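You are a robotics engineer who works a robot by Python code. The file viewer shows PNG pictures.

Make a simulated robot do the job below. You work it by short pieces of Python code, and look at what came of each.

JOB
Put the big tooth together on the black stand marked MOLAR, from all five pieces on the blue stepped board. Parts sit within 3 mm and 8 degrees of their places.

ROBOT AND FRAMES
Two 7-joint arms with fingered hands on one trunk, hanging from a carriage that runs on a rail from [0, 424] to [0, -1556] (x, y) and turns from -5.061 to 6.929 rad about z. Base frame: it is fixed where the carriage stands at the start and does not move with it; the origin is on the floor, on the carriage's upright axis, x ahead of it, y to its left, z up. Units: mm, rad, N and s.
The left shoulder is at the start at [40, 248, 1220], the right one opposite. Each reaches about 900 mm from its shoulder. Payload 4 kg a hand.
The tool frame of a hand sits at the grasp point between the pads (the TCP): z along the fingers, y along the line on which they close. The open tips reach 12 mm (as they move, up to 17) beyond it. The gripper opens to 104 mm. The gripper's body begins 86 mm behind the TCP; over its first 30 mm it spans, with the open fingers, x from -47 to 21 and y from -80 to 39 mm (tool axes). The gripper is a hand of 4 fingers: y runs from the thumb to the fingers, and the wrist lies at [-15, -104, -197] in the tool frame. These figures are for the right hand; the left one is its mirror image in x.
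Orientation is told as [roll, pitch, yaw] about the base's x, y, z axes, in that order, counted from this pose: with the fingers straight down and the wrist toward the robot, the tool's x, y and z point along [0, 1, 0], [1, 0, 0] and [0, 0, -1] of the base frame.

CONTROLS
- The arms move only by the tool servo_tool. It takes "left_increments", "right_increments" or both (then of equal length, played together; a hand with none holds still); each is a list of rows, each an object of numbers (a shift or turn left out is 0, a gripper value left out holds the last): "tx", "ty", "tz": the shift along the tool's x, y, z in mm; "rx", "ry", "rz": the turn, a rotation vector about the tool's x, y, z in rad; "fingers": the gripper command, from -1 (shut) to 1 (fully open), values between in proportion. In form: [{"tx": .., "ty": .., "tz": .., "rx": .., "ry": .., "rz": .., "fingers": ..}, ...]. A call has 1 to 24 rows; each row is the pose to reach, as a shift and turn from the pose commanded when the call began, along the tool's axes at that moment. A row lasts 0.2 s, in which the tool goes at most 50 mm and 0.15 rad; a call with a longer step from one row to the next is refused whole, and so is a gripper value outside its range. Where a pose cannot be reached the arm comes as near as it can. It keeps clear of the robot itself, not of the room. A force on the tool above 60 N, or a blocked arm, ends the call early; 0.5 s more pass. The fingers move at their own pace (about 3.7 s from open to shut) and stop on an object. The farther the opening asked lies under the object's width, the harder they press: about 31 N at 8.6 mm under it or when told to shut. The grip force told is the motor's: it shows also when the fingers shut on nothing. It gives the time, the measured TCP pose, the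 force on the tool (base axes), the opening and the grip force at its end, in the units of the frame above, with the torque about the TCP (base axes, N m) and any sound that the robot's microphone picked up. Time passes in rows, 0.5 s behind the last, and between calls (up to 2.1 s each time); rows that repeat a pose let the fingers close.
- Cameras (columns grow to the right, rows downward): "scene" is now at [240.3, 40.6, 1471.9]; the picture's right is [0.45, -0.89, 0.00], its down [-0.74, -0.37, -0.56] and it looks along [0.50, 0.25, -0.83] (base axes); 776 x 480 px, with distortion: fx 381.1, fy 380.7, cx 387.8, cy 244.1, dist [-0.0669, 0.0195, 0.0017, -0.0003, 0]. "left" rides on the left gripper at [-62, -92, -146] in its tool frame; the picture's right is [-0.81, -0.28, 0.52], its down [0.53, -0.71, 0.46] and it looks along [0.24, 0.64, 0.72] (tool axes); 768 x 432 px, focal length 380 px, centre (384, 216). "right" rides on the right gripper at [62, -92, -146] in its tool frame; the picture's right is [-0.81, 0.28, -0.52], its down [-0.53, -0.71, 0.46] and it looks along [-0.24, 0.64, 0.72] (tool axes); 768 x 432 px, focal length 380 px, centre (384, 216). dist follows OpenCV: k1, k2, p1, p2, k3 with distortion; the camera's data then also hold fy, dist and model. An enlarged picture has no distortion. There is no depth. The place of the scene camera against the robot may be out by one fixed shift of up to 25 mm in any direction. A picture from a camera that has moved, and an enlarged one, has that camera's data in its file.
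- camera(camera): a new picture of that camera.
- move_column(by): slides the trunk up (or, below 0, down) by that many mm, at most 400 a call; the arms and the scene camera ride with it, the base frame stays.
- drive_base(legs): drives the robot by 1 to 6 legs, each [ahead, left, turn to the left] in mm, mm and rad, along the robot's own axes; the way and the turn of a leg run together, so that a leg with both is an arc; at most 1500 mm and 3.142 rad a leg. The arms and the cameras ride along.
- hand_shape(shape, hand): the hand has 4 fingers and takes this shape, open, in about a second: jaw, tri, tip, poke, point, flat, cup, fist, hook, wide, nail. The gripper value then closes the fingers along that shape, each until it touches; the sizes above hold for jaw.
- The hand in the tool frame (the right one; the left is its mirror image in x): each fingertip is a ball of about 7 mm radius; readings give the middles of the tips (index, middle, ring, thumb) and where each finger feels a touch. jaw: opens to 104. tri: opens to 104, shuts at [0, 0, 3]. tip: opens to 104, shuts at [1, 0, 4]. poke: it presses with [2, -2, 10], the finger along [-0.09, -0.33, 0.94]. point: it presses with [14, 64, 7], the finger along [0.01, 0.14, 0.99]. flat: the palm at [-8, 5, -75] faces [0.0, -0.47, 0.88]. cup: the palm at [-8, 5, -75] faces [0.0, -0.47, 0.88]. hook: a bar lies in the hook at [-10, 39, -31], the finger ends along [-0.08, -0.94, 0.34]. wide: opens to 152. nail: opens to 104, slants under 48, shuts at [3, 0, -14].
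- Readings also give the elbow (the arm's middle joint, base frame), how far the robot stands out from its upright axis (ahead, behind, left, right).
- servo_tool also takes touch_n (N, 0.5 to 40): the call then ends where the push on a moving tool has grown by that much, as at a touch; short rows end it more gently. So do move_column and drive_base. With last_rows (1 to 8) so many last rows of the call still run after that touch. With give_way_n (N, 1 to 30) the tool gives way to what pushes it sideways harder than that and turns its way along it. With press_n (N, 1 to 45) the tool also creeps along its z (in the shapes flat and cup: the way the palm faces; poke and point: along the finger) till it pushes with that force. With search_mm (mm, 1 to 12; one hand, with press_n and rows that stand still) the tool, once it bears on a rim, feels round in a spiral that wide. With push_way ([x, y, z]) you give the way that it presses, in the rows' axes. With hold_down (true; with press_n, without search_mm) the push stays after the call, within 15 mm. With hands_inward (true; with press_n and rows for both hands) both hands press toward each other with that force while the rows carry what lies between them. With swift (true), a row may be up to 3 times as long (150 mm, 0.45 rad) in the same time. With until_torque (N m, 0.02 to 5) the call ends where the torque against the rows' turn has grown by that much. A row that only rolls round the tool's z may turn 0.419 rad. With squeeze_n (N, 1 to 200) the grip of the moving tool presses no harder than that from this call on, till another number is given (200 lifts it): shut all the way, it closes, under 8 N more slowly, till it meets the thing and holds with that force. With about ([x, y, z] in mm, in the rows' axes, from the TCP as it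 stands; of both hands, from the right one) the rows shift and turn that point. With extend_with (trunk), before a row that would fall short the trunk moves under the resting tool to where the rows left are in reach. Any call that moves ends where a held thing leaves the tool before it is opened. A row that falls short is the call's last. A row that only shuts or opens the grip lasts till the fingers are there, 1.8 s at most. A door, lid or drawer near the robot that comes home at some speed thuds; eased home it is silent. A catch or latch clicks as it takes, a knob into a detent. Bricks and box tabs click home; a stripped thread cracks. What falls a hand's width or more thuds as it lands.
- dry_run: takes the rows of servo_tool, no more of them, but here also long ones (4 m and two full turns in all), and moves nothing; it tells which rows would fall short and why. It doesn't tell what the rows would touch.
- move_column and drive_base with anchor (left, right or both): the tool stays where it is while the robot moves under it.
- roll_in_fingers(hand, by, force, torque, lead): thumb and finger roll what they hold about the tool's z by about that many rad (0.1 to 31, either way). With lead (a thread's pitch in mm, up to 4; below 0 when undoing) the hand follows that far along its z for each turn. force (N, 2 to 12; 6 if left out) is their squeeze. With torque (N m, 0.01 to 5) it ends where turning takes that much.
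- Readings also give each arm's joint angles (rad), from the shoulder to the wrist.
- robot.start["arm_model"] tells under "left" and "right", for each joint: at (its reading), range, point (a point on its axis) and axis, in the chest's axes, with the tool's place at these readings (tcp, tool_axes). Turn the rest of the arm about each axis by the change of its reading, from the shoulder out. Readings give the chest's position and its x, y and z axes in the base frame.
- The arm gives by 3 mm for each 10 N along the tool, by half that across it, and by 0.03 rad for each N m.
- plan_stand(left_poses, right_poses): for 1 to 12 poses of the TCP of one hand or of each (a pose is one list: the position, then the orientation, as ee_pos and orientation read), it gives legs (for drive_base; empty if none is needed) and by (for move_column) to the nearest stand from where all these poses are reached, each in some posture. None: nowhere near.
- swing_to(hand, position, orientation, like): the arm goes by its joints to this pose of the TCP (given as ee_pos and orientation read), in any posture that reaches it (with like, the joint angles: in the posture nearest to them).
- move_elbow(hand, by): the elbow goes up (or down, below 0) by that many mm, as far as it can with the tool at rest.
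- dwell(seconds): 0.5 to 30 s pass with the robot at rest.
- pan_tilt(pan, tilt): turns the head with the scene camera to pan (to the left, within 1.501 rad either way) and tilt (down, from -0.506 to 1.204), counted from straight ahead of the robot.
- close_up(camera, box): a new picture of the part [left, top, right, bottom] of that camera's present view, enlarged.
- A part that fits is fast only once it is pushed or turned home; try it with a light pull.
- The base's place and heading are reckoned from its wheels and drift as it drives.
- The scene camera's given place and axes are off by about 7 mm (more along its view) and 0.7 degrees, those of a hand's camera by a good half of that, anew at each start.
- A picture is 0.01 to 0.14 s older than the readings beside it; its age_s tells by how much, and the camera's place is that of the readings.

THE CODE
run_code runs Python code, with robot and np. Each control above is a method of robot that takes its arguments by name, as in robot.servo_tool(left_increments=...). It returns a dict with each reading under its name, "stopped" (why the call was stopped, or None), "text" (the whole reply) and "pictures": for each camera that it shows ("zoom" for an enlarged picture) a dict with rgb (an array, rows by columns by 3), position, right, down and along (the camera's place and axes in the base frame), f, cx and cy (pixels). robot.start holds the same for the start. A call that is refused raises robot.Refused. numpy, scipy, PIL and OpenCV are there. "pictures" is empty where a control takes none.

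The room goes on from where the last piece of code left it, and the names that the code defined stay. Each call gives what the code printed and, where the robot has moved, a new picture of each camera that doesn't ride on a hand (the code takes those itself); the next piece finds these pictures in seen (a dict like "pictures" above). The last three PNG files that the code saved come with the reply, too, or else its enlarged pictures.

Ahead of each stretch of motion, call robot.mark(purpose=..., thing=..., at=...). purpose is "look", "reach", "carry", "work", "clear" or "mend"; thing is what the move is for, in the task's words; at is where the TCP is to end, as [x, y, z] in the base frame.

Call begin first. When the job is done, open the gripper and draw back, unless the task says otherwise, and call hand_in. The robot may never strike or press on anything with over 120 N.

Request:
begin()

```text
The code runs in /workdir/runs/start0.
t: 0.0
left_ee_pos: [377.1, 382.4, 1067.5]
left_orientation: [0.0, 0.0, -0.001]
left_ft_force: [0.8, 0.0, 0.0]
left_wrist_torque: [-0.01, 0.01, -0.03]
left_finger_gap: 103.9
left_grasp_force: 0.1
left_shape: jaw
left_fingertips: [[-6.2, 57.5, 3.8], [10.5, 58.5, 4.2], [28.1, 60.3, 0.6], [-0.1, -59.2, 2.0]]
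left_joint angles: [-0.084, 0.827, 0.574, 2.477, 1.009, -1.808, 0.372]
left_elbow: [47.4, 497.6, 1008.0]
right_ee_pos: [560.9, 48.2, 1074.1]
right_orientation: [0.001, 0.0, 0.0]
right_ft_force: [-0.7, 0.3, 0.4]
right_wrist_torque: [0.01, -0.01, -0.01]
right_finger_gap: 103.5
right_grasp_force: 0.1
right_shape: jaw
right_fingertips: [[6.8, 57.8, 3.2], [-10.9, 59.0, 4.2], [-28.7, 59.4, -0.1], [0.7, -59.0, 2.1]]
right_joint angles: [0.892, -0.147, -0.665, 1.642, 0.042, -1.925, 0.691]
right_elbow: [301.5, -182.0, 1040.1]
trunk travel left (down, up): [-342.0, 421.0]
robot x, y, heading: [2.2, 1.0, -0.0]
stands out: [637.0, 94.0, 579.0, 312.0]
chest position: [0.4, -0.2, 1221.7]
chest axes: [[1.0, 0.0, 0.0], [0.0, 1.0, 0.0], [0.0, 0.0, 1.0]]
head pan, tilt: [0.469, 0.974]
at 0 s; pictures: scene
```

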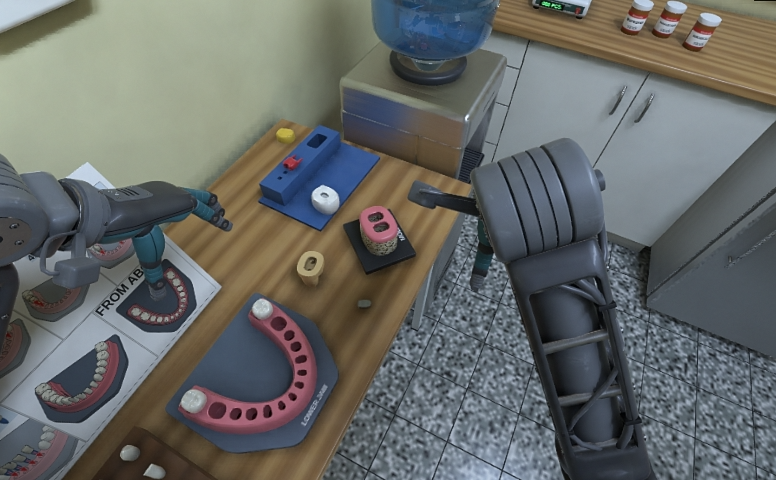

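```python
print(robot.start.keys())
print(robot.start['arm_model'])
from PIL import Image
def save(p,name):
    Image.fromarray(np.asarray(p['rgb']).astype(np.uint8)).save(name)
r=robot.close_up(camera='scene',box=[240,100,440,300]); print(r['text']); p=r['pictures']['zoom']; print({k:v for k,v in p.items() if k!='rgb'},p['rgb'].shape); save(p,'z0.png')
r=robot.camera(camera='left'); save(r['pictures']['left'],'l0.png')
r=robot.camera(camera='right'); save(r['pictures']['right'],'r0.png')
print({k:v for k,v in robot.start['pictures']['scene'].items() if k!='rgb'})
```

```text
dict_keys(['stopped', 'text', 't', 'left_ee_pos', 'left_orientation', 'left_ft_force', 'left_wrist_torque', 'left_finger_gap', 'left_grasp_force', 'left_shape', 'left_fingertips', 'left_joint angles', 'left_elbow', 'right_ee_pos', 'right_orientation', 'right_ft_force', 'right_wrist_torque', 'right_finger_gap', 'right_grasp_force', 'right_shape', 'right_fingertips', 'right_joint angles', 'right_elbow', 'trunk travel left (down, up)', 'robot x, y, heading', 'stands out', 'chest position', 'chest axes', 'head pan, tilt', 'pictures', 'arm_model'])
{'left': {'at': [-0.08412, 0.82764, 0.57352, 2.47627, 1.00915, -1.80764, 0.37106], 'range': [[-1.15192, 2.96706], [-0.40143, 2.56563], [-2.56563, 2.56563], [0.03491, 2.51327], [-2.86234, 2.86234], [-2.00713, 2.00713], [-3.00197, 3.00197]], 'point': [[40.0, 176.5, 0.0], [40.0, 248.3, 0.0], [34.5, 319.9, -65.6], [48.3, 498.5, -208.7], [133.8, 481.7, -131.1], [273.0, 397.4, 44.0], [306.1, 397.4, 0.1]], 'axis': [[0.0, -1.0, 0.0], [0.9965, 0.0, -0.084], [0.0568, -0.7363, 0.6742], [0.4888, -0.5683, -0.6619], [-0.5822, 0.3526, -0.7326], [-0.2897, -0.9319, -0.2183], [-0.6019, 0.0, 0.7986]], 'slides': [False, False, False, False, False, False, False], 'tcp': [377.4, 382.4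, -153.3], 'tool_axes': [[0.0001, 1.0, 0.0001], [1.0, -0.0001, 0.0001], [0.0001, 0.0001, -1.0]]}, 'right': {'at': [0.89256, -0.14608, -0.66462, 1.6427, 0.04241, -1.9258, 0.69115], 'range': [[-1.15192, 2.96706], [-0.40143, 2.56563], [-2.56563, 2.56563], [0.03491, 2.51327], [-2.86234, 2.86234], [-2.00713, 2.00713], [-3.00197, 3.00197]], 'point': [[40.0, -176.5, 0.0], [40.0, -248.3, 0.0], [115.0, -234.1, -60.4], [303.0, -182.3, -180.8], [368.9, -109.2, -118.3], [456.8, 33.8, 51.9], [489.9, 33.8, 8.0]], 'axis': [[0.0, -1.0, 0.0], [-0.6275, 0.0, -0.7786], [0.7703, 0.1455, -0.6208], [0.4762, -0.7788, 0.4083], [0.3676, 0.5981, 0.7121], [0.5096, -0.7701, 0.3837], [0.6016, 0.0001, -0.7988]], 'slides': [False, False, False, False, False, False, False], 'tcp': [561.2, 48.8, -145.4], 'tool_axes': [[-0.0006, 1.0, -0.0003], [1.0, 0.0006, -0.0003], [-0.0003, -0.0003, -1.0]]}}
2.36 times; it has an f, cx and cy of its own
{'position': array([ 240.3,   40.6, 1471.9]), 'right': array([ 0.4519, -0.892 ,  0.    ]), 'down': array([-0.7378, -0.3738, -0.562 ]), 'along': array([ 0.5013,  0.254 , -0.8271]), 'f': 899.3, 'cx': 503.4, 'cy': 347.7, 'age_s': 0.137} (481, 776, 3)
{'position': array([ 240.3,   40.6, 1471.9]), 'right': array([ 0.4519, -0.892 ,  0.    ]), 'down': array([-0.7378, -0.3738, -0.562 ]), 'along': array([ 0.5013,  0.254 , -0.8271]), 'f': 381.1, 'cx': 387.8, 'cy': 244.1, 'fy': 380.7, 'dist': array([-0.0669,  0.0195,  0.0017, -0.0003,  0.    ]), 'model': 'radial', 'age_s': 0.137}
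at 0 s; pictures: z0.png, l0.png, r0.png
```

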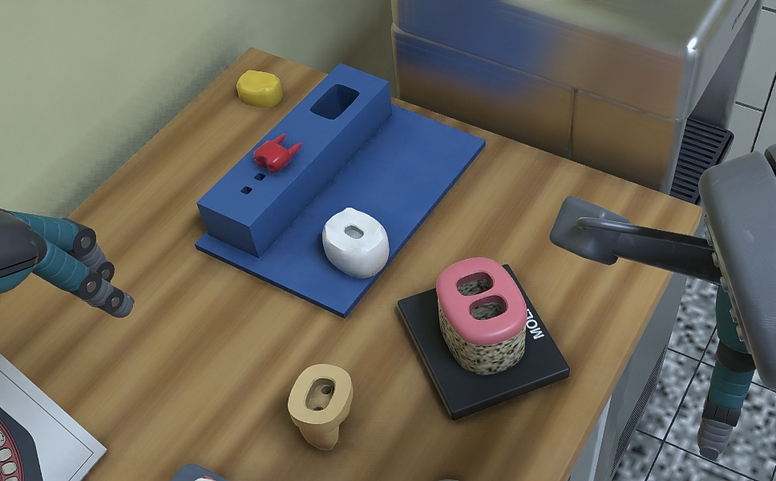

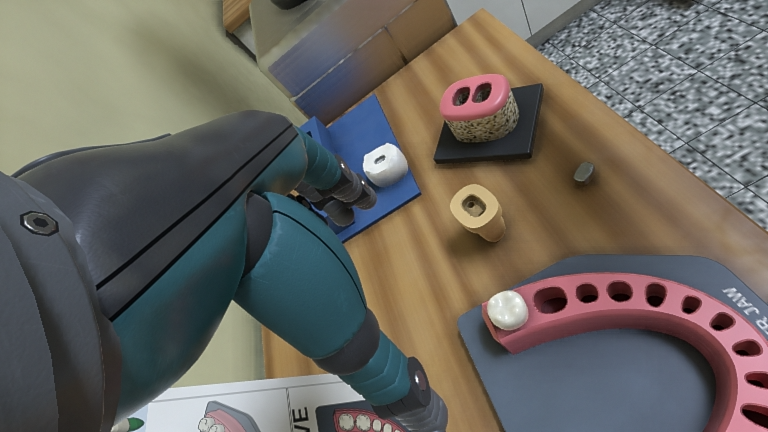

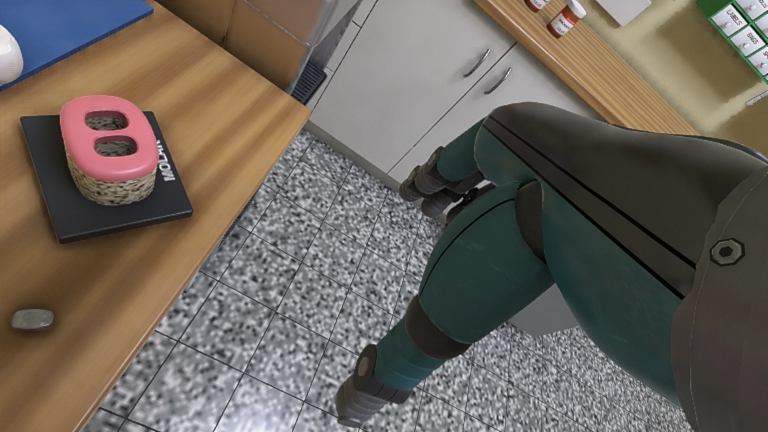

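```python
Z={}
def zoom(cam,box,name):
    r=robot.close_up(camera=cam,box=box); p=r['pictures']['zoom']; Z[name]=p; save(p,name+'.png'); print(name,r['text'],p['f'],p['cx'],p['cy'],p['rgb'].shape); return p
zoom('scene',[255,115,345,185],'s_a')
zoom('scene',[290,175,420,275],'s_b')
zoom('scene',[280,240,390,320],'s_c')
```

```text
s_a 6.66 times; it has an f, cx and cy of its own 2539.8 980.7 876.7 (481, 776, 3)
s_b 4.77 times; it has an f, cx and cy of its own 1818.9 545.8 332.7 (481, 776, 3)
s_c 5.97 times; it has an f, cx and cy of its own 2274.0 705.2 24.8 (481, 776, 3)
at 0 s; pictures: s_a.png, s_b.png, s_c.png
```

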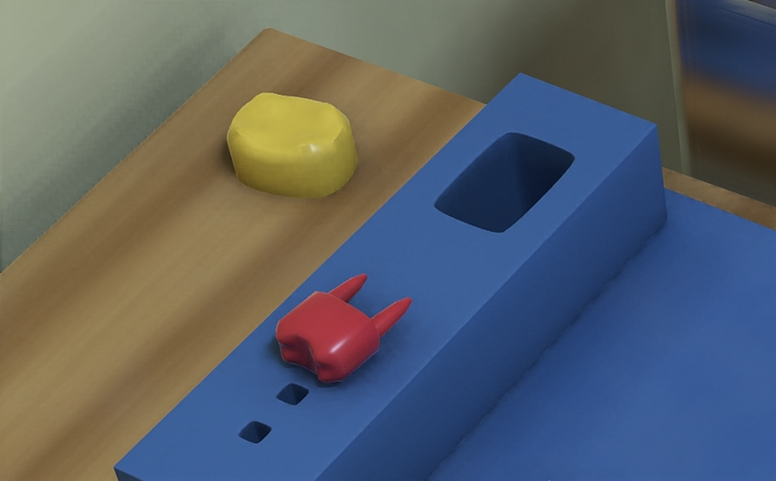

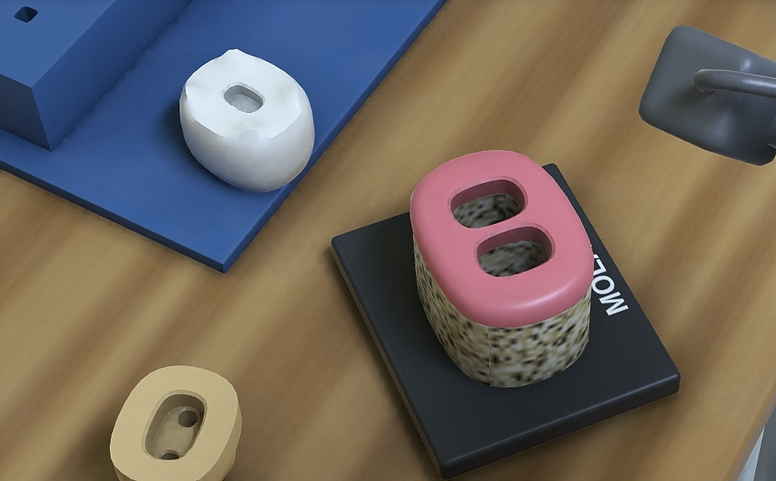

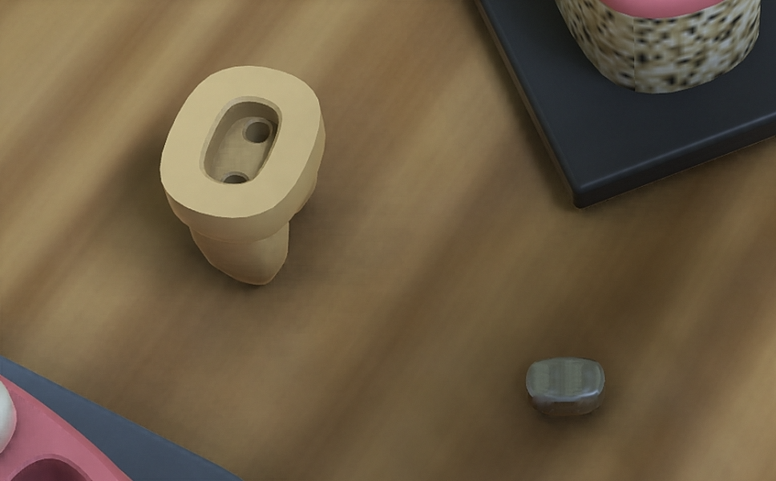

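```python
zoom('left',[420,150,560,260],'l_a')
zoom('left',[340,50,560,200],'l_b')
zoom('right',[0,70,220,250],'r_a')
```

```text
l_a 3.93 times; it has an f, cx and cy of its own 1490.3 -32.3 259.2 (432, 768, 3)
l_b 2.88 times; it has an f, cx and cy of its own 1092.9 193.9 478.1 (432, 768, 3)
r_a 2.40 times; it has an f, cx and cy of its own 910.8 921.6 350.4 (432, 768, 3)
at 0 s; pictures: l_a.png, l_b.png, r_a.png
```

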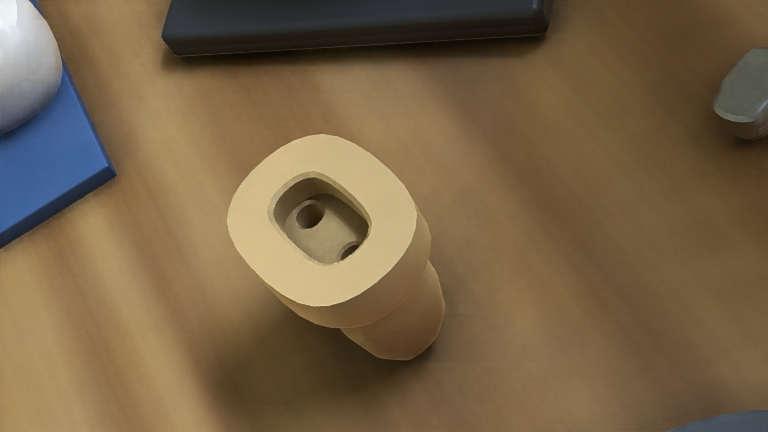

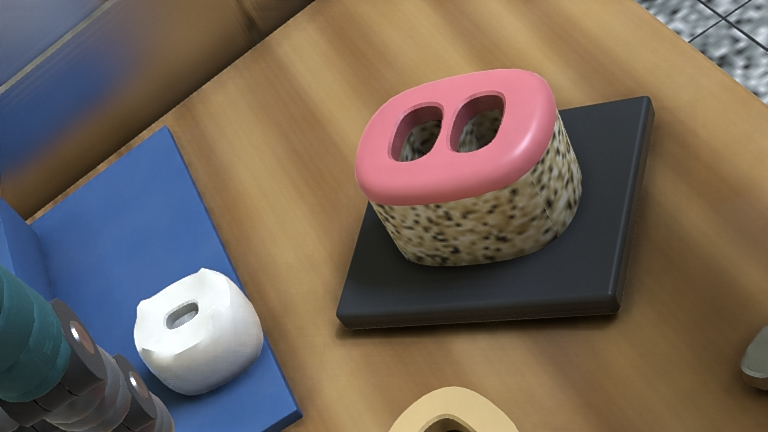

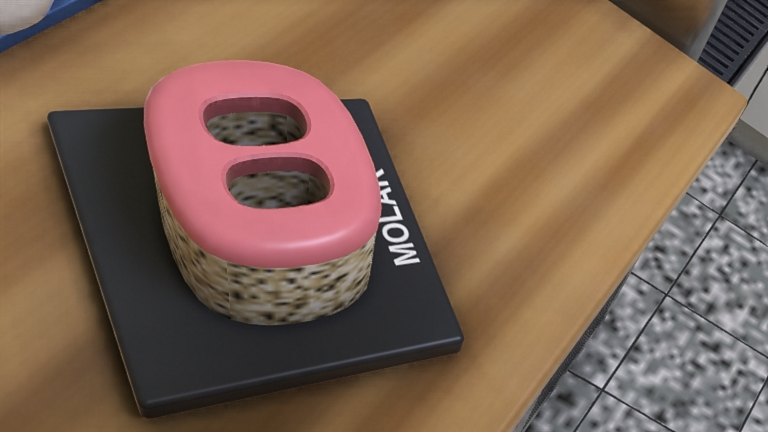

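```python
zoom('scene',[0,160,240,480],'s_p')
zoom('left',[540,140,630,210],'l_f')
zoom('right',[0,280,100,360],'r_f')
```

```text
s_p 1.42 times; it has an f, cx and cy of its own 541.9 598.3 127.4 (481, 776, 3)
l_f 6.17 times; it has an f, cx and cy of its own 2341.9 -856.5 469.0 (432, 768, 3)
r_f 5.40 times; it has an f, cx and cy of its own 2049.2 2073.6 -345.6 (432, 768, 3)
at 0 s; pictures: s_p.png, l_f.png, r_f.png
```

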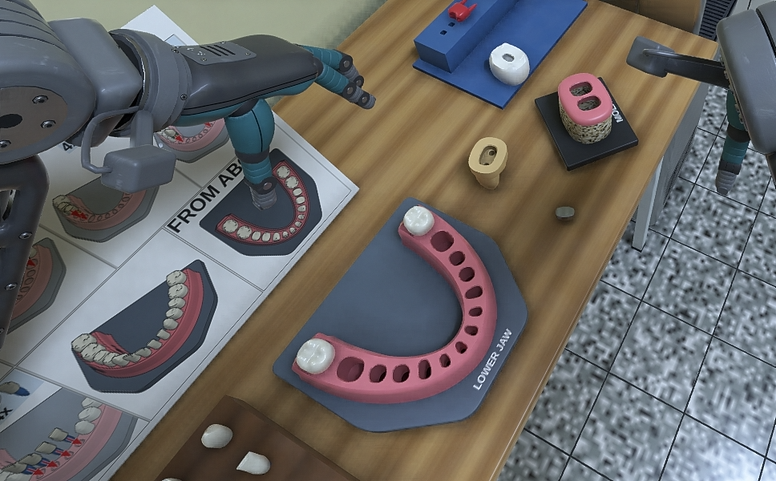

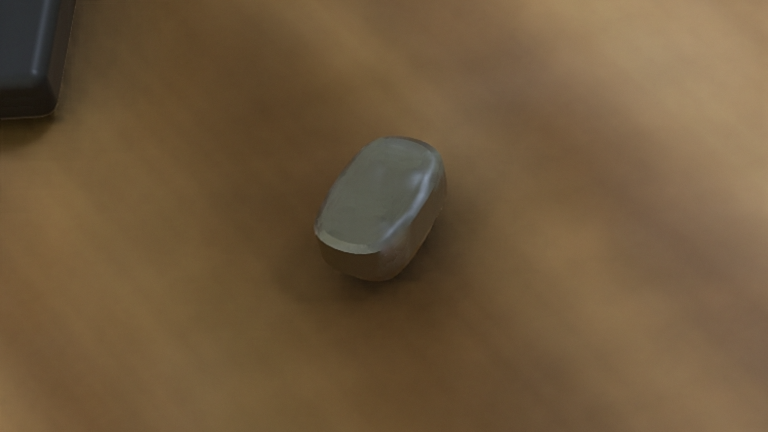

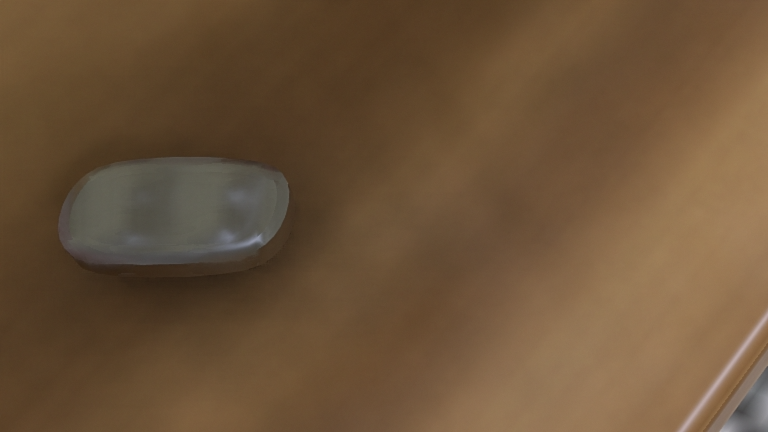

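```python
import cv2
from scipy.spatial.transform import Rotation as Rot
np.set_printoptions(precision=3,suppress=True,linewidth=160)
def ray(p,uv):
    u,v=uv
    if 'dist' in p:
        K=np.array([[p['f'],0,p['cx']],[0,p['fy'],p['cy']],[0,0,1]])
        x,y=cv2.undistortPoints(np.array([[[u,v]]],float),K,np.array(p['dist']))[0,0]
    else:
        x=(u-p['cx'])/p['f']; y=(v-p['cy'])/p['f']
    d=np.array(p['right'])*x+np.array(p['down'])*y+np.array(p['along'])
    return np.array(p['position'],float),d/np.linalg.norm(d)
def tri(obs):
    A=np.zeros((3,3));b=np.zeros(3);rs=[]
    for p,uv in obs:
        o,d=ray(p,uv);M=np.eye(3)-np.outer(d,d);A+=M;b+=M@o;rs.append((o,M))
    X=np.linalg.solve(A,b)
    return X,[round(float(np.linalg.norm(M@(X-o))),2) for o,M in rs]
def onz(p,uv,z):
    o,d=ray(p,uv);return o+d*(z-o[2])/d[2]
def proj(p,X):
    X=np.atleast_2d(X)-np.array(p['position'])
    z=X@np.array(p['along']);x=X@np.array(p['right'])/z;y=X@np.array(p['down'])/z
    if 'dist' in p:
        k1,k2,p1,p2,k3=p['dist'];r2=x*x+y*y;c=1+k1*r2+k2*r2*r2
        x,y=x*c+2*p1*x*y+p2*(r2+2*x*x),y*c+p1*(r2+2*y*y)+2*p2*x*y
    return np.c_[x*p['f']+p['cx'],y*p.get('fy',p['f'])+p['cy']]
for k in ['l_a','r_a']: print({a:b for a,b in Z[k].items() if a!='rgb'})
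print('hole far',tri([(Z['s_b'],(488,202)),(Z['l_b'],(416,132)),(Z['r_a'],(255,120))]))
print('hole near',tri([(Z['s_b'],(514,251)),(Z['l_b'],(478,122)),(Z['r_a'],(278,181))]))
print('plate corner near-left',tri([(Z['s_b'],(443,470)),(Z['l_b'],(616,298)),(Z['r_a'],(142,404))]))
print('plate corner near-right',tri([(Z['s_b'],(680,376)),(Z['l_b'],(650,97)),(Z['r_a'],(463,339))]))
print('plate corner far-left',tri([(Z['s_b'],(333,239)),(Z['l_b'],(338,316)),(Z['r_a'],(49,113))]))
print('filling top',tri([(Z['s_c'],(566,377)),(Z['l_f'],(378,194)),(Z['r_f'],(172,207))]))
print('root top',tri([(Z['s_c'],(241,141)),(Z['l_a'],(321,219))]))
print('white hole',tri([(Z['s_b'],(243,97)),(Z['l_b'],(183,315))]))
print('blue corner',tri([(Z['s_b'],(224,266)),(Z['l_b'],(301,412))]))
```

```text
{'position': array([ 285.8,  320.5, 1212.5]), 'right': array([-0.274, -0.811, -0.517]), 'down': array([-0.714,  0.532, -0.456]), 'along': array([ 0.645,  0.244, -0.724]), 'f': 1490.3, 'cx': -32.3, 'cy': 259.2, 'age_s': 0.105}
{'position': array([ 468.7,  111.7, 1221.6]), 'right': array([ 0.276, -0.81 ,  0.518]), 'down': array([-0.713, -0.533, -0.455]), 'along': array([ 0.645, -0.244, -0.725]), 'f': 910.8, 'cx': 921.6, 'cy': 350.4, 'age_s': 0.115}
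hole far (array([666.326, 276.021, 884.452]), [18.83, 6.85, 12.89])
hole near (array([649.474, 254.685, 883.632]), [19.13, 6.71, 13.08])
plate corner near-left (array([577.892, 249.943, 821.423]), [21.02, 8.3, 13.08])
plate corner near-right (array([662.501, 181.413, 824.557]), [20.4, 7.65, 13.25])
plate corner far-left (array([656.511, 350.169, 826.98 ]), [19.78, 6.78, 13.46])
filling top (array([517.815, 220.838, 819.491]), [19.59, 9.79, 10.32])
root top (array([500.927, 329.406, 895.731]), [11.26, 11.26])
white hole (array([654.101, 400.398, 885.217]), [9.0, 9.0])
blue corner (array([596.339, 378.41 , 848.522]), [10.3, 10.3])
at 0 s; pictures: none, as the robot has not moved
```

```python
def up(name,box,s,out):
    im=Image.fromarray(np.asarray(Z[name]['rgb']).astype(np.uint8)).crop(box)
    im=im.resize((int(im.width*s),int(im.height*s)),Image.BICUBIC); im.save(out); return im
zoom('scene',[300,180,350,220],'s_w')
zoom('left',[355,137,415,192],'l_w')
zoom('scene',[272,148,312,178],'s_r')
```

```text
s_w 11.90 times; it has an f, cx and cy of its own 4533.4 1138.3 768.4 (481, 776, 3)
l_w 7.85 times; it has an f, cx and cy of its own 2980.6 376.1 620.5 (432, 768, 3)
s_r 14.75 times; it has an f, cx and cy of its own 5621.4 1812.9 1449.3 (481, 776, 3)
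at 0 s; pictures: s_w.png, l_w.png, s_r.png
```

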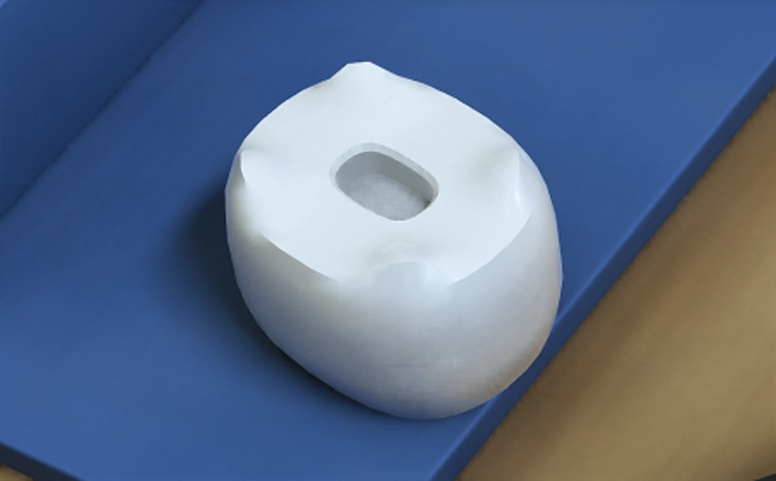

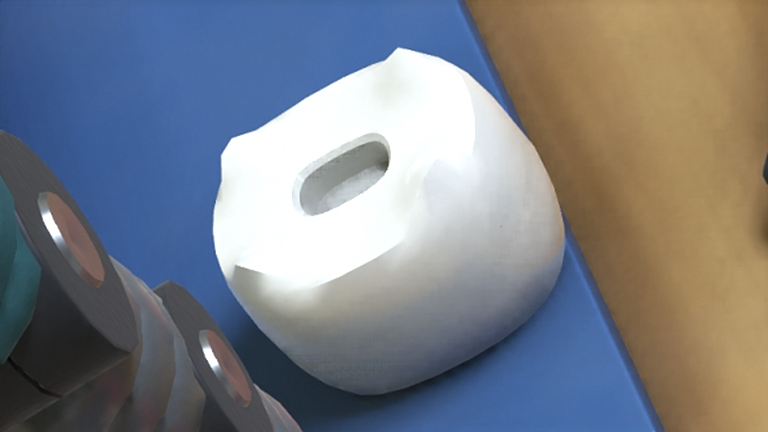

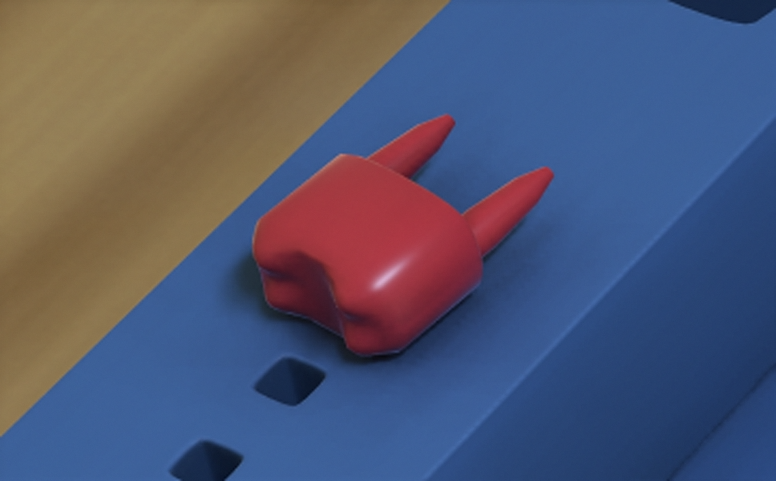

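```python
zoom('scene',[235,285,345,445],'s_j')
zoom('left',[450,245,768,432],'l_j')
zoom('scene',[130,180,250,310],'s_ft')
```

```text
s_j 2.92 times; it has an f, cx and cy of its own 1111.3 678.7 -119.5 (481, 776, 3)
l_j 2.31 times; it has an f, cx and cy of its own 876.7 -119.1 -67.0 (432, 768, 3)
s_ft 3.59 times; it has an f, cx and cy of its own 1367.9 1113.9 238.4 (481, 776, 3)
at 0 s; pictures: s_j.png, l_j.png, s_ft.png
```

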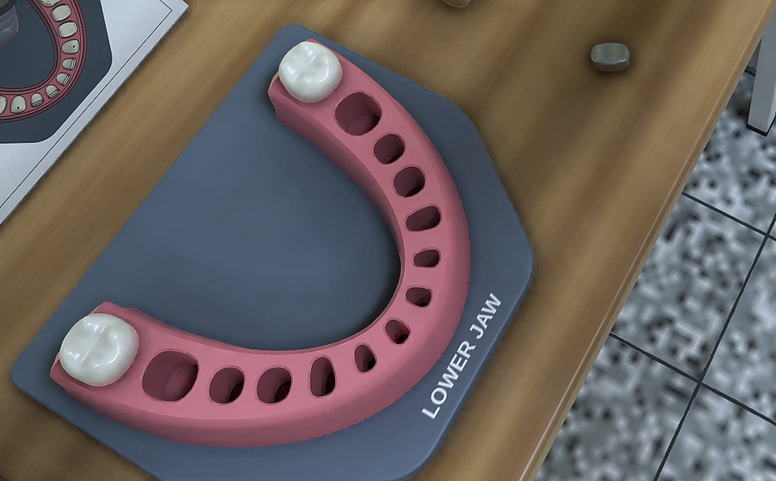

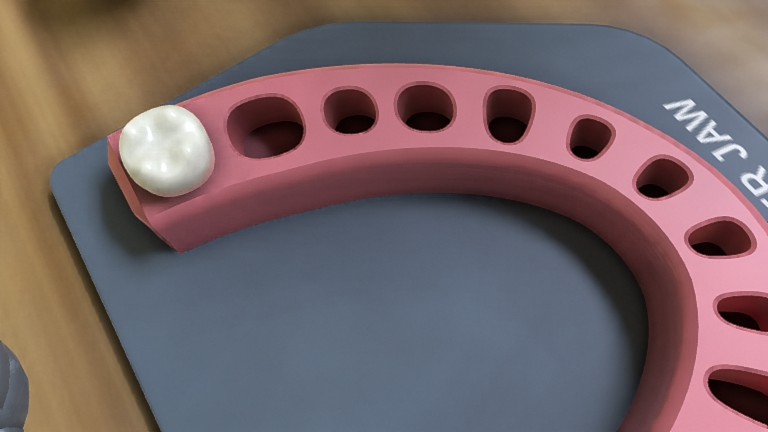

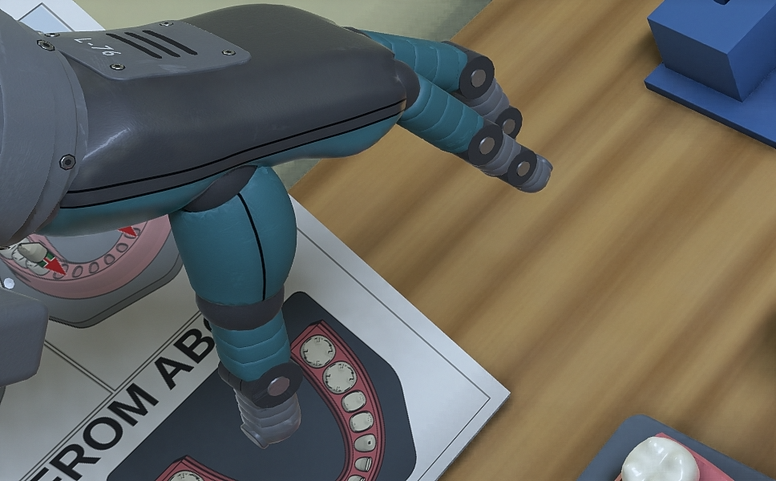

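```python
zoom('scene',[365,135,485,210],'s_t')
zoom('left',[350,0,550,115],'l_t')
zoom('right',[110,0,330,124],'r_t')
```

```text
s_t 6.30 times; it has an f, cx and cy of its own 2401.0 150.7 696.2 (481, 776, 3)
l_t 3.76 times; it has an f, cx and cy of its own 1425.5 136.1 811.4 (432, 768, 3)
r_t 3.48 times; it has an f, cx and cy of its own 1322.1 955.4 752.5 (432, 768, 3)
at 0 s; pictures: s_t.png, l_t.png, r_t.png
```

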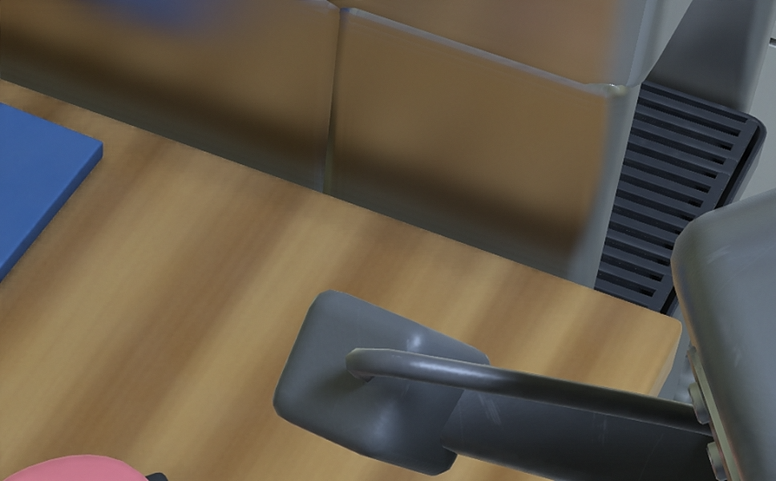

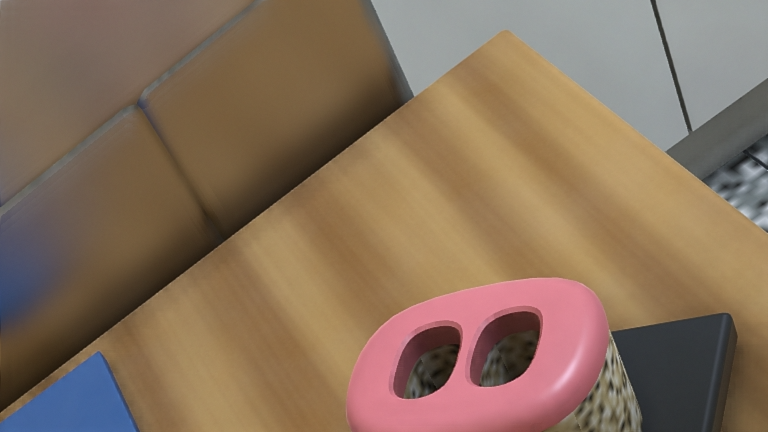

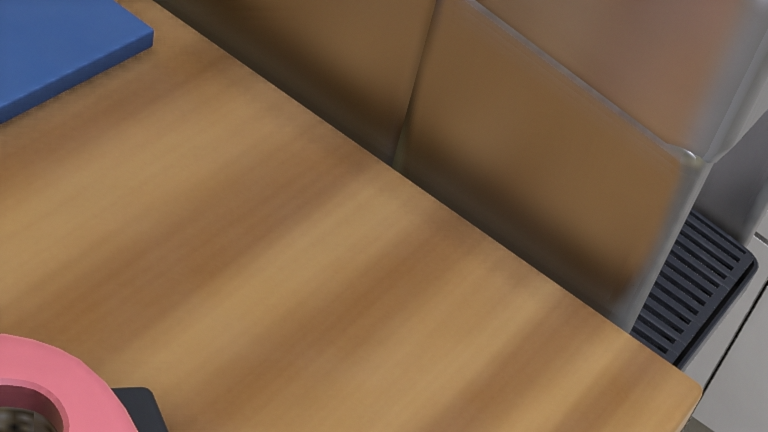

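```python
from scipy.optimize import least_squares
def camof(n): return {'s':'scene','l':'left','r':'right'}[n[0]]
CAL={'scene':np.zeros(6),'left':np.zeros(6),'right':np.zeros(6)}
def corr(n,cal=None):
    cal=CAL if cal is None else cal
    p=Z[n];c=cal[camof(n)]
    R=np.c_[p['right'],p['down'],p['along']]
    U,_,Vt=np.linalg.svd(R);R=U@Vt
    R2=R@Rot.from_rotvec(c[3:]).as_matrix()
    q=dict(p);q['position']=np.array(p['position'])+R@c[:3];q['right'],q['down'],q['along']=R2.T
    return q
OBS={
'holeF':[('s_b',(488,202)),('l_b',(416,132)),('r_a',(255,120))],
'holeN':[('s_b',(514,251)),('l_b',(478,122)),('r_a',(278,181))],
'pc1':[('s_b',(443,470)),('l_b',(616,298)),('r_a',(142,404))],
'pc2':[('s_b',(679,376)),('l_b',(650,97)),('r_a',(462,338))],
'pc3':[('s_b',(333,239)),('l_b',(338,316)),('r_a',(49,113))],
'pc4':[('s_b',(554,165)),('r_a',(366,100))],
'fill':[('s_c',(566,377)),('l_f',(378,194)),('r_f',(172,207))],
'root':[('s_c',(241,141)),('l_a',(321,219))],
'white':[('s_w',(384,181)),('l_w',(342,174))],
'bc1':[('s_b',(224,266)),('l_a',(115,172))],
'bc2':[('s_t',(102,143)),('l_t',(99,351)),('r_t',(153,30))],
'tc':[('s_t',(680,321)),('l_t',(508,30)),('r_t',(701,386))],
'j1':[('s_j',(358,113)),('l_j',(265,126))],
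'j2':[('s_j',(389,149)),('l_j',(350,110))],
'j3':[('s_j',(409,182)),('l_j',(426,106))],
'j4':[('s_j',(423,218)),('l_j',(509,115))],
'j5':[('s_j',(426,258)),('l_j',(591,137))],
'j6':[('s_j',(418,297)),('l_j',(663,177))],
'j7':[('s_j',(397,332)),('l_j',(720,238))],
}
FIX=[]  # (pic,uv,X,sigma_mm)
KNOWN={} # name -> (xyz with nan, sigma)
SAMEZ=[['holeF','holeN'],['pc1','pc2','pc3','pc4'],['bc1','bc2'],['j%d'%i for i in range(1,8)]]
R0=np.array([[0,1,0],[1,0,0],[0,0,-1.]]).T
def ori2R(o): return Rot.from_euler('xyz',o).as_matrix()@R0
def R2ori(R): return Rot.from_matrix(R@R0.T).as_euler('xyz')
st=robot.start
Rl=ori2R(st['left_orientation']);tips=np.array(st['left_ee_pos'])+np.array(st['left_fingertips'])@Rl.T
print(tips, proj(Z['s_ft'],tips))
FIX.append(('s_ft',(533,175),tips[0],2.0)); FIX.append(('s_ft',(272,418),tips[3],2.0))
PT={}
def BA(verbose=True):
    names=list(OBS);cams=list(CAL)
    X0=[tri([(corr(n),uv) for n,uv in OBS[k]])[0] for k in names]
    x0=np.r_[np.concatenate([CAL[c] for c in cams]),np.ravel(X0)]
    nc=6*len(cams)
    def res(x,det=False):
        cal={c:x[6*i:6*i+6] for i,c in enumerate(cams)};X=dict(zip(names,x[nc:].reshape(-1,3)))
        C={};r=[];D={}
        def g(n):
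            if n not in C:C[n]=corr(n,cal)
            return C[n]
        for k in names:
            for n,uv in OBS[k]:
                p=g(n);e=(proj(p,X[k])[0]-uv)/p['f']*((X[k]-p['position'])@p['along']);r+=list(e/0.4);D.setdefault(k,[]).append(round(float(np.linalg.norm(e)),2))
        for n,uv,P,s in FIX:
            p=g(n);e=(proj(p,P)[0]-uv)/p['f']*((P-p['position'])@p['along']);r+=list(e/s);D.setdefault('fix',[]).append(e.round(1))
        for k,(P,s) in KNOWN.items():
            r+=[(X[k][i]-P[i])/s for i in range(3) if not np.isnan(P[i])]
        for G in SAMEZ:
            z=np.array([X[k][2] for k in G]);r+=list((z-z.mean())/0.3)
        for c in cams:
            r+=list(cal[c][:3]/(14 if c=='scene' else 3))+list(cal[c][3:]/np.radians(0.6 if c=='scene' else 0.3))
        return (np.array(r),cal,X,D) if det else np.array(r)
    s=least_squares(res,x0,loss='soft_l1',f_scale=2,x_scale=np.r_[np.tile([1,1,1,.002,.002,.002],len(cams)),np.ones(len(x0)-nc)])
    r,cal,X,D=res(s.x,True);CAL.update(cal);PT.update(X)
    if verbose:
        for c in cams:print(c,CAL[c][:3],np.degrees(CAL[c][3:]))
        for k in names:print(k,X[k].round(1),D[k])
        print(D.get('fix'))
BA()
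```

```text
[[ 434.594  376.143 1063.7  ]
 [ 435.61   392.841 1063.3  ]
 [ 437.428  410.44  1066.9  ]
 [ 317.9    382.359 1065.5  ]] [[557.793 134.891]
 [525.583 118.271]
 [489.703  93.047]
 [314.849 366.926]]
scene [ 3.575 -9.813  9.667] [ 1.026  0.361 -0.459]
left [-0.698  0.878 -3.141] [-0.164  0.144  0.049]
right [-3.586  3.145 -0.294] [-0.288 -0.464 -0.11 ]
holeF [672.  277.6 885. ] [0.17, 0.6, 0.56]
holeN [654.4 255.9 885.1] [0.15, 0.2, 0.1]
pc1 [579.8 249.8 828.7] [0.59, 0.32, 1.39]
pc2 [665.7 183.  828.7] [0.22, 0.19, 0.13]
pc3 [661.2 351.5 828.7] [0.38, 0.16, 0.18]
pc4 [746.1 283.2 828.7] [0.29, 0.26]
fill [519.2 220.7 830.8] [0.44, 0.16, 0.28]
root [525.2 335.9 875.3] [0.14, 0.13]
white [694.7 415.5 857.6] [0.14, 0.14]
bc1 [630.4 390.5 819.5] [1.15, 1.2]
bc2 [895.6 385.5 819.7] [0.37, 0.65, 0.13]
tc [917.6 150.1 811.1] [0.32, 0.41, 0.12]
j1 [404.8 322.6 863.8] [0.19, 0.19]
j2 [395.4 294.1 863.8] [0.28, 0.23]
j3 [384.8 272.8 863.8] [0.29, 0.25]
j4 [370.9 253.9 863.9] [0.42, 0.35]
j5 [354.  239.9 864. ] [0.33, 0.29]
j6 [335.6 232.4 863.9] [0.38, 0.39]
j7 [316.1 232.3 863.8] [0.37, 0.26]
[array([-1.6,  1.5]), array([-0. ,  0.1])]
at 0 s; pictures: none, as the robot has not moved
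```

```python
def rect(n,c,z,half=45,s=5,ang=0,grid=10):
    # top view: picture right = -y (rotated by ang), up = +x
    p=corr(n);N=int(2*half*s)
    a=(np.arange(N)-N/2)/s
    U,V=np.meshgrid(a,a)
    ex=np.array([np.cos(ang),np.sin(ang)]);ey=np.array([-np.sin(ang),np.cos(ang)])
    XY=np.array(c[:2])+(-V)[...,None]*ex+(-U)[...,None]*ey
    P=np.c_[XY.reshape(-1,2),np.full(N*N,z)]
    uv=proj(p,P).reshape(N,N,2).astype(np.float32)
    im=cv2.remap(np.asarray(p['rgb']).astype(np.uint8),uv[...,0],uv[...,1],cv2.INTER_CUBIC)
    if grid:
        ov=im.copy()
        for g in np.arange(-(half//grid)*grid,half+1,grid):
            k=int(round(N/2+g*s));col=(0,255,0) if g==0 else (0,255,255)
            cv2.line(ov,(k,0),(k,N),col,1);cv2.line(ov,(0,k),(N,k),col,1)
        im=cv2.addWeighted(im,0.7,ov,0.3,0)
    return im
def sv(ims,name): Image.fromarray(np.hstack(ims)).save(name)
hc=(PT['holeF']+PT['holeN'])/2; d=PT['holeF']-PT['holeN'];aS=np.arctan2(d[1],d[0]);print(hc,np.degrees(aS),np.linalg.norm(d))
d=PT['pc3']-PT['pc1'];print(np.degrees(np.arctan2(d[1],d[0])),np.linalg.norm(d),np.linalg.norm(PT['pc2']-PT['pc1']),np.mean([PT['pc%d'%i] for i in (1,2,3,4)],0))
sv([rect(n,hc,hc[2],half=50,s=4.5,ang=aS) for n in ['s_b','l_t','r_a']],'a.png')
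sv([rect(n,PT['root'],PT['root'][2],half=35,s=7) for n in ['s_c','l_a']],'b.png')
sv([rect(n,PT['white'],PT['white'][2],half=35,s=5) for n in ['s_w','l_w']]+[rect(n,PT['fill'],PT['fill'][2],half=17.5,s=10,grid=5) for n in ['l_f','r_f']],'c.png')
```

```text
[663.208 266.728 885.04 ] 50.94676842915177 27.891783516493415
51.30268118504898 130.27876693165564 108.87366194819764 [663.197 266.864 828.714]
at 0 s; pictures: a.png, b.png, c.png
```

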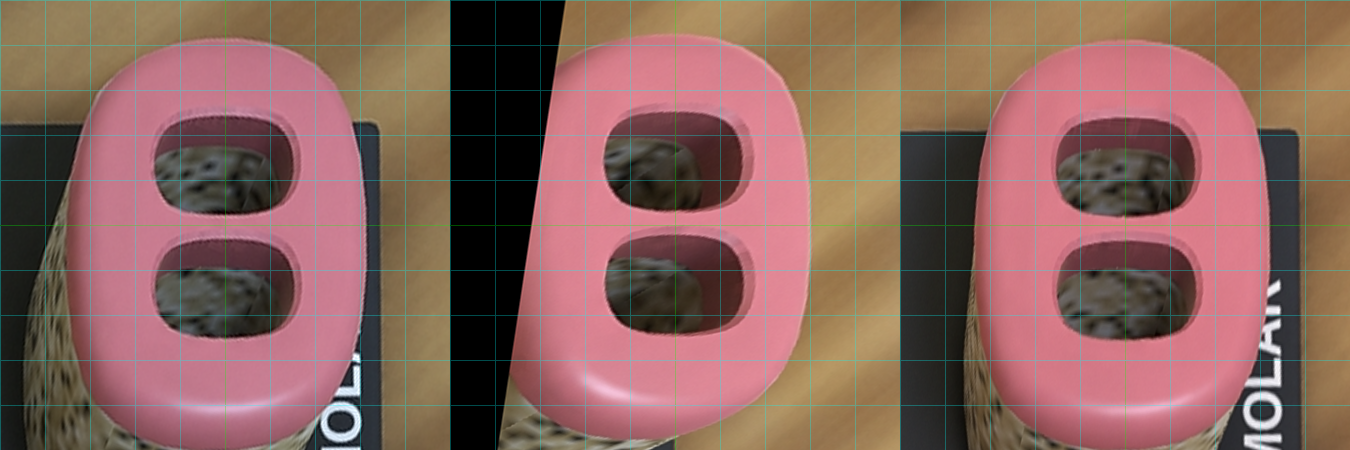

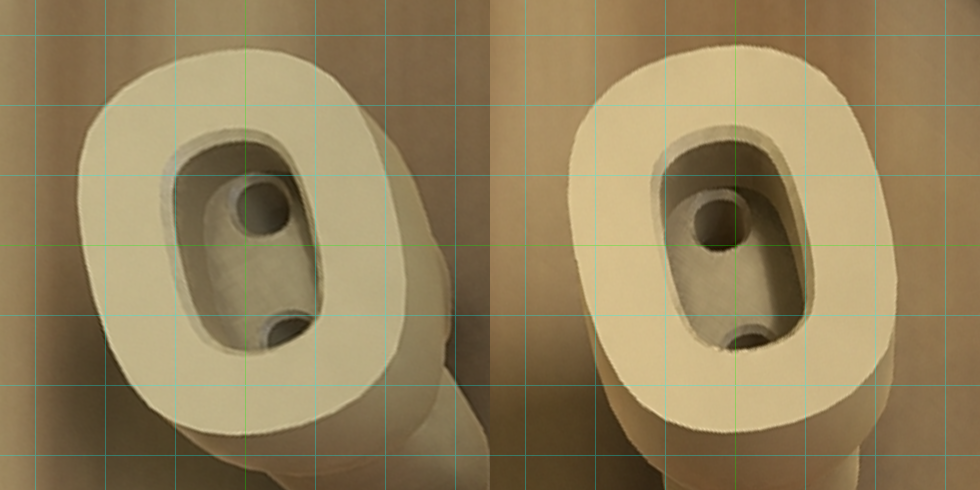

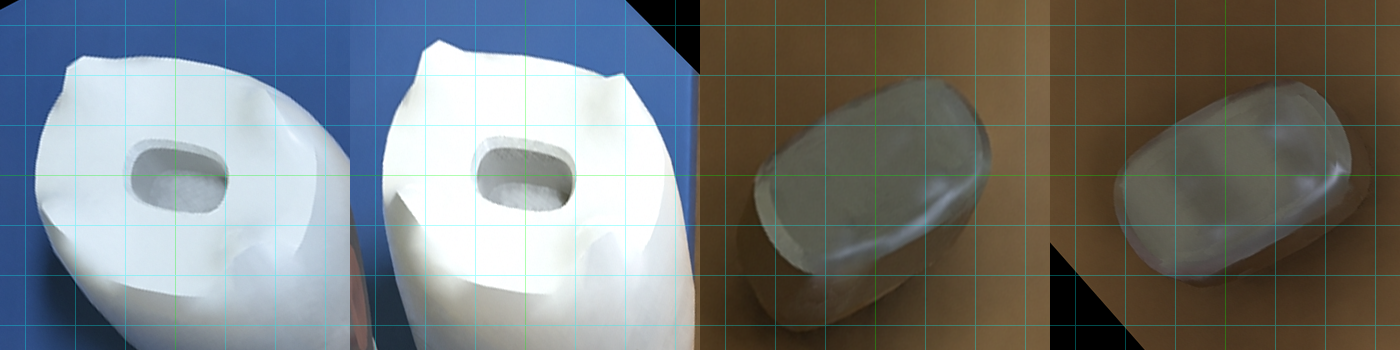

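```python
Z['s_0']=robot.start['pictures']['scene']
zoom('scene',[240,100,440,300],'s_z')
zt=813
S=corr('s_z')
print('table far-left corner',onz(corr('s_a'),(268,28),zt),'edge',onz(S,(70,215),zt))
b=onz(corr('s_b'),(50,150),819.5);print('step base corner',b)
for z in (850,855,860,865,870): print(z,onz(corr('s_b'),(31,86),z))
print('board left corner',onz(S,(196,244),819.5))
print('yellow top',[onz(corr('s_a'),(288,122),z) for z in (833,838,843)],'bottom front',onz(corr('s_a'),(300,197),zt))
S0=corr('s_0')
print('poster corner',onz(S0,(222,286),zt),onz(S0,(60,480),zt))
for y in (650,700,750): 
    o,d=ray(S0,(87,163));print('poster top',o+d*(y-o[1])/d[1])
for uv in [(340,80),(467,118),(375,30),(435,58)]:
    o,d=ray(S0,uv);print('cooler',[ (o+d*(x-o[0])/d[0]).round() for x in (950,1000)])
print(tri([(corr('s_t'),(342,9)),(corr('l_t'),(141,100))]),tri([(corr('s_t'),(620,90)),(corr('r_t'),(695,158))]))
```

```text
s_z 2.36 times; it has an f, cx and cy of its own 899.3 503.4 347.7 (481, 776, 3)
table far-left corner [915.764 704.008 813.   ] edge [615.155 702.958 813.   ]
step base corner [651.836 500.644 819.5  ]
850 [660.838 509.892 850.   ]
855 [657.554 506.128 855.   ]
860 [654.27  502.363 860.   ]
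865 [650.986 498.599 865.   ]
870 [647.702 494.834 870.   ]
board left corner [638.16  563.434 819.5  ]
yellow top [array([851.716, 642.311, 833.   ]), array([847.02 , 637.607, 838.   ]), array([842.324, 632.902, 843.   ])] bottom front [835.748 630.238 813.   ]
poster corner [429.4   492.558 813.   ] [ 54.077 489.995 813.   ]
poster top [ 427.361  650.    1074.659]
poster top [ 441.654  700.    1042.113]
poster top [ 455.946  750.    1009.567]
cooler [array([950., 521., 963.]), array([1000.,  555.,  926.])]
cooler [array([950., 201., 964.]), array([1000.,  213.,  928.])]
cooler [array([ 950.,  424., 1102.]), array([1000.,  451., 1076.])]
cooler [array([ 950.,  289., 1077.]), array([1000.,  307., 1048.])]
(array([935.222, 304.792, 886.656]), [0.02, 0.02]) (array([936.193, 195.936, 890.877]), [0.25, 0.25])
at 0 s; pictures: s_z.png
```

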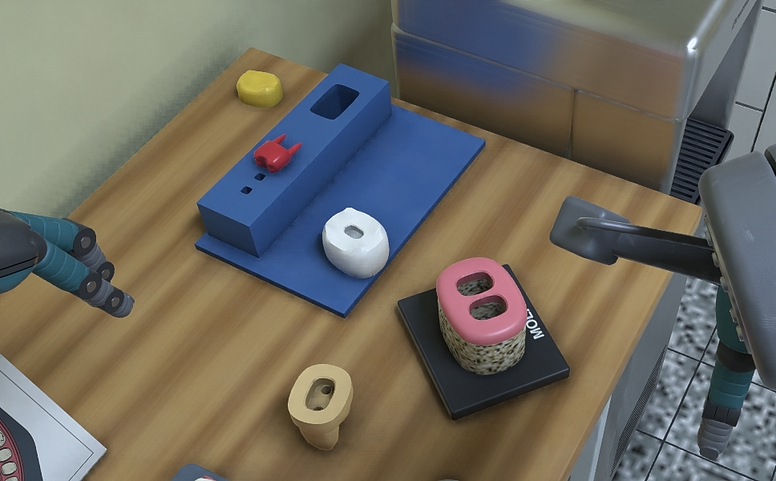

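```python
pc=onz(corr('s_r'),(366,255),872);print('pulp',pc)
print('tips',onz(corr('s_r'),(451,119),872),onz(corr('s_r'),(550,172),872))
zoom('scene',[268,120,304,148],'s_y')
yc=onz(corr('s_a'),(288,122),838)
sv([rect('s_r',pc,872,half=40,s=6),rect('s_y',yc,838,half=40,s=6)],'a.png')
AM=robot.start['arm_model']
def fk(h,q,chest=np.array([0,0,1221.7]),Rc=np.eye(3)):
    m=AM[h];R=np.eye(3);t=np.zeros(3);pts=[]
    for i in range(7):
        p=np.array(m['point'][i]);pts.append(R@p+t)
        Ri=Rot.from_rotvec(np.array(m['axis'][i])*(q[i]-m['at'][i])).as_matrix()
        t=t+R@(p-Ri@p);R=R@Ri
    P=R@np.array(m['tcp'])+t
    return Rc@P+chest,Rc@R@np.array(m['tool_axes']).T,np.array(pts)@Rc.T+chest
def ik(h,P,R,q0,chest=np.array([0,0,1221.7]),Rc=np.eye(3),w=0.3):
    rg=np.array(AM[h]['range']);q0=np.clip(q0,rg[:,0]+.03,rg[:,1]-.03)
    def f(q):
        p,r,_=fk(h,q,chest,Rc);return np.r_[p-P,200*Rot.from_matrix(r@R.T).as_rotvec(),w*(q-q0)]
    s=least_squares(f,q0,bounds=(rg[:,0]+.02,rg[:,1]-.02));return s.x,np.linalg.norm(s.fun[:6])
print(fk('left',st['left_joint angles']))
Z['l_0']=robot.camera(camera='left')['pictures']['left']
zoom('left',[100,340,400,432],'l_p')
Image.open('s_y.png').save('b.png')
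```

```text
pulp [729.219 527.299 872.   ]
tips [760.395 533.472 872.   ] [757.535 513.022 872.   ]
s_y 14.75 times; it has an f, cx and cy of its own 5621.4 1907.2 1886.7 (481, 776, 3)
(array([ 377.301,  382.279, 1068.549]), array([[-0.001,  1.   ,  0.001],
       [ 1.   ,  0.001, -0.001],
       [-0.001,  0.001, -1.   ]]), array([[  40.   ,  176.5  , 1221.7  ],
       [  40.   ,  248.3  , 1221.7  ],
       [  34.504,  319.858, 1156.054],
       [  48.304,  498.376, 1012.851],
       [ 133.734,  481.586, 1090.531],
       [ 272.769,  397.316, 1265.776],
       [ 305.896,  397.316, 1221.896]]))
l_p 2.56 times; it has an f, cx and cy of its own 971.5 727.0 -121.0 (432, 768, 3)
at 0 s; pictures: a.png, l_p.png, b.png
```

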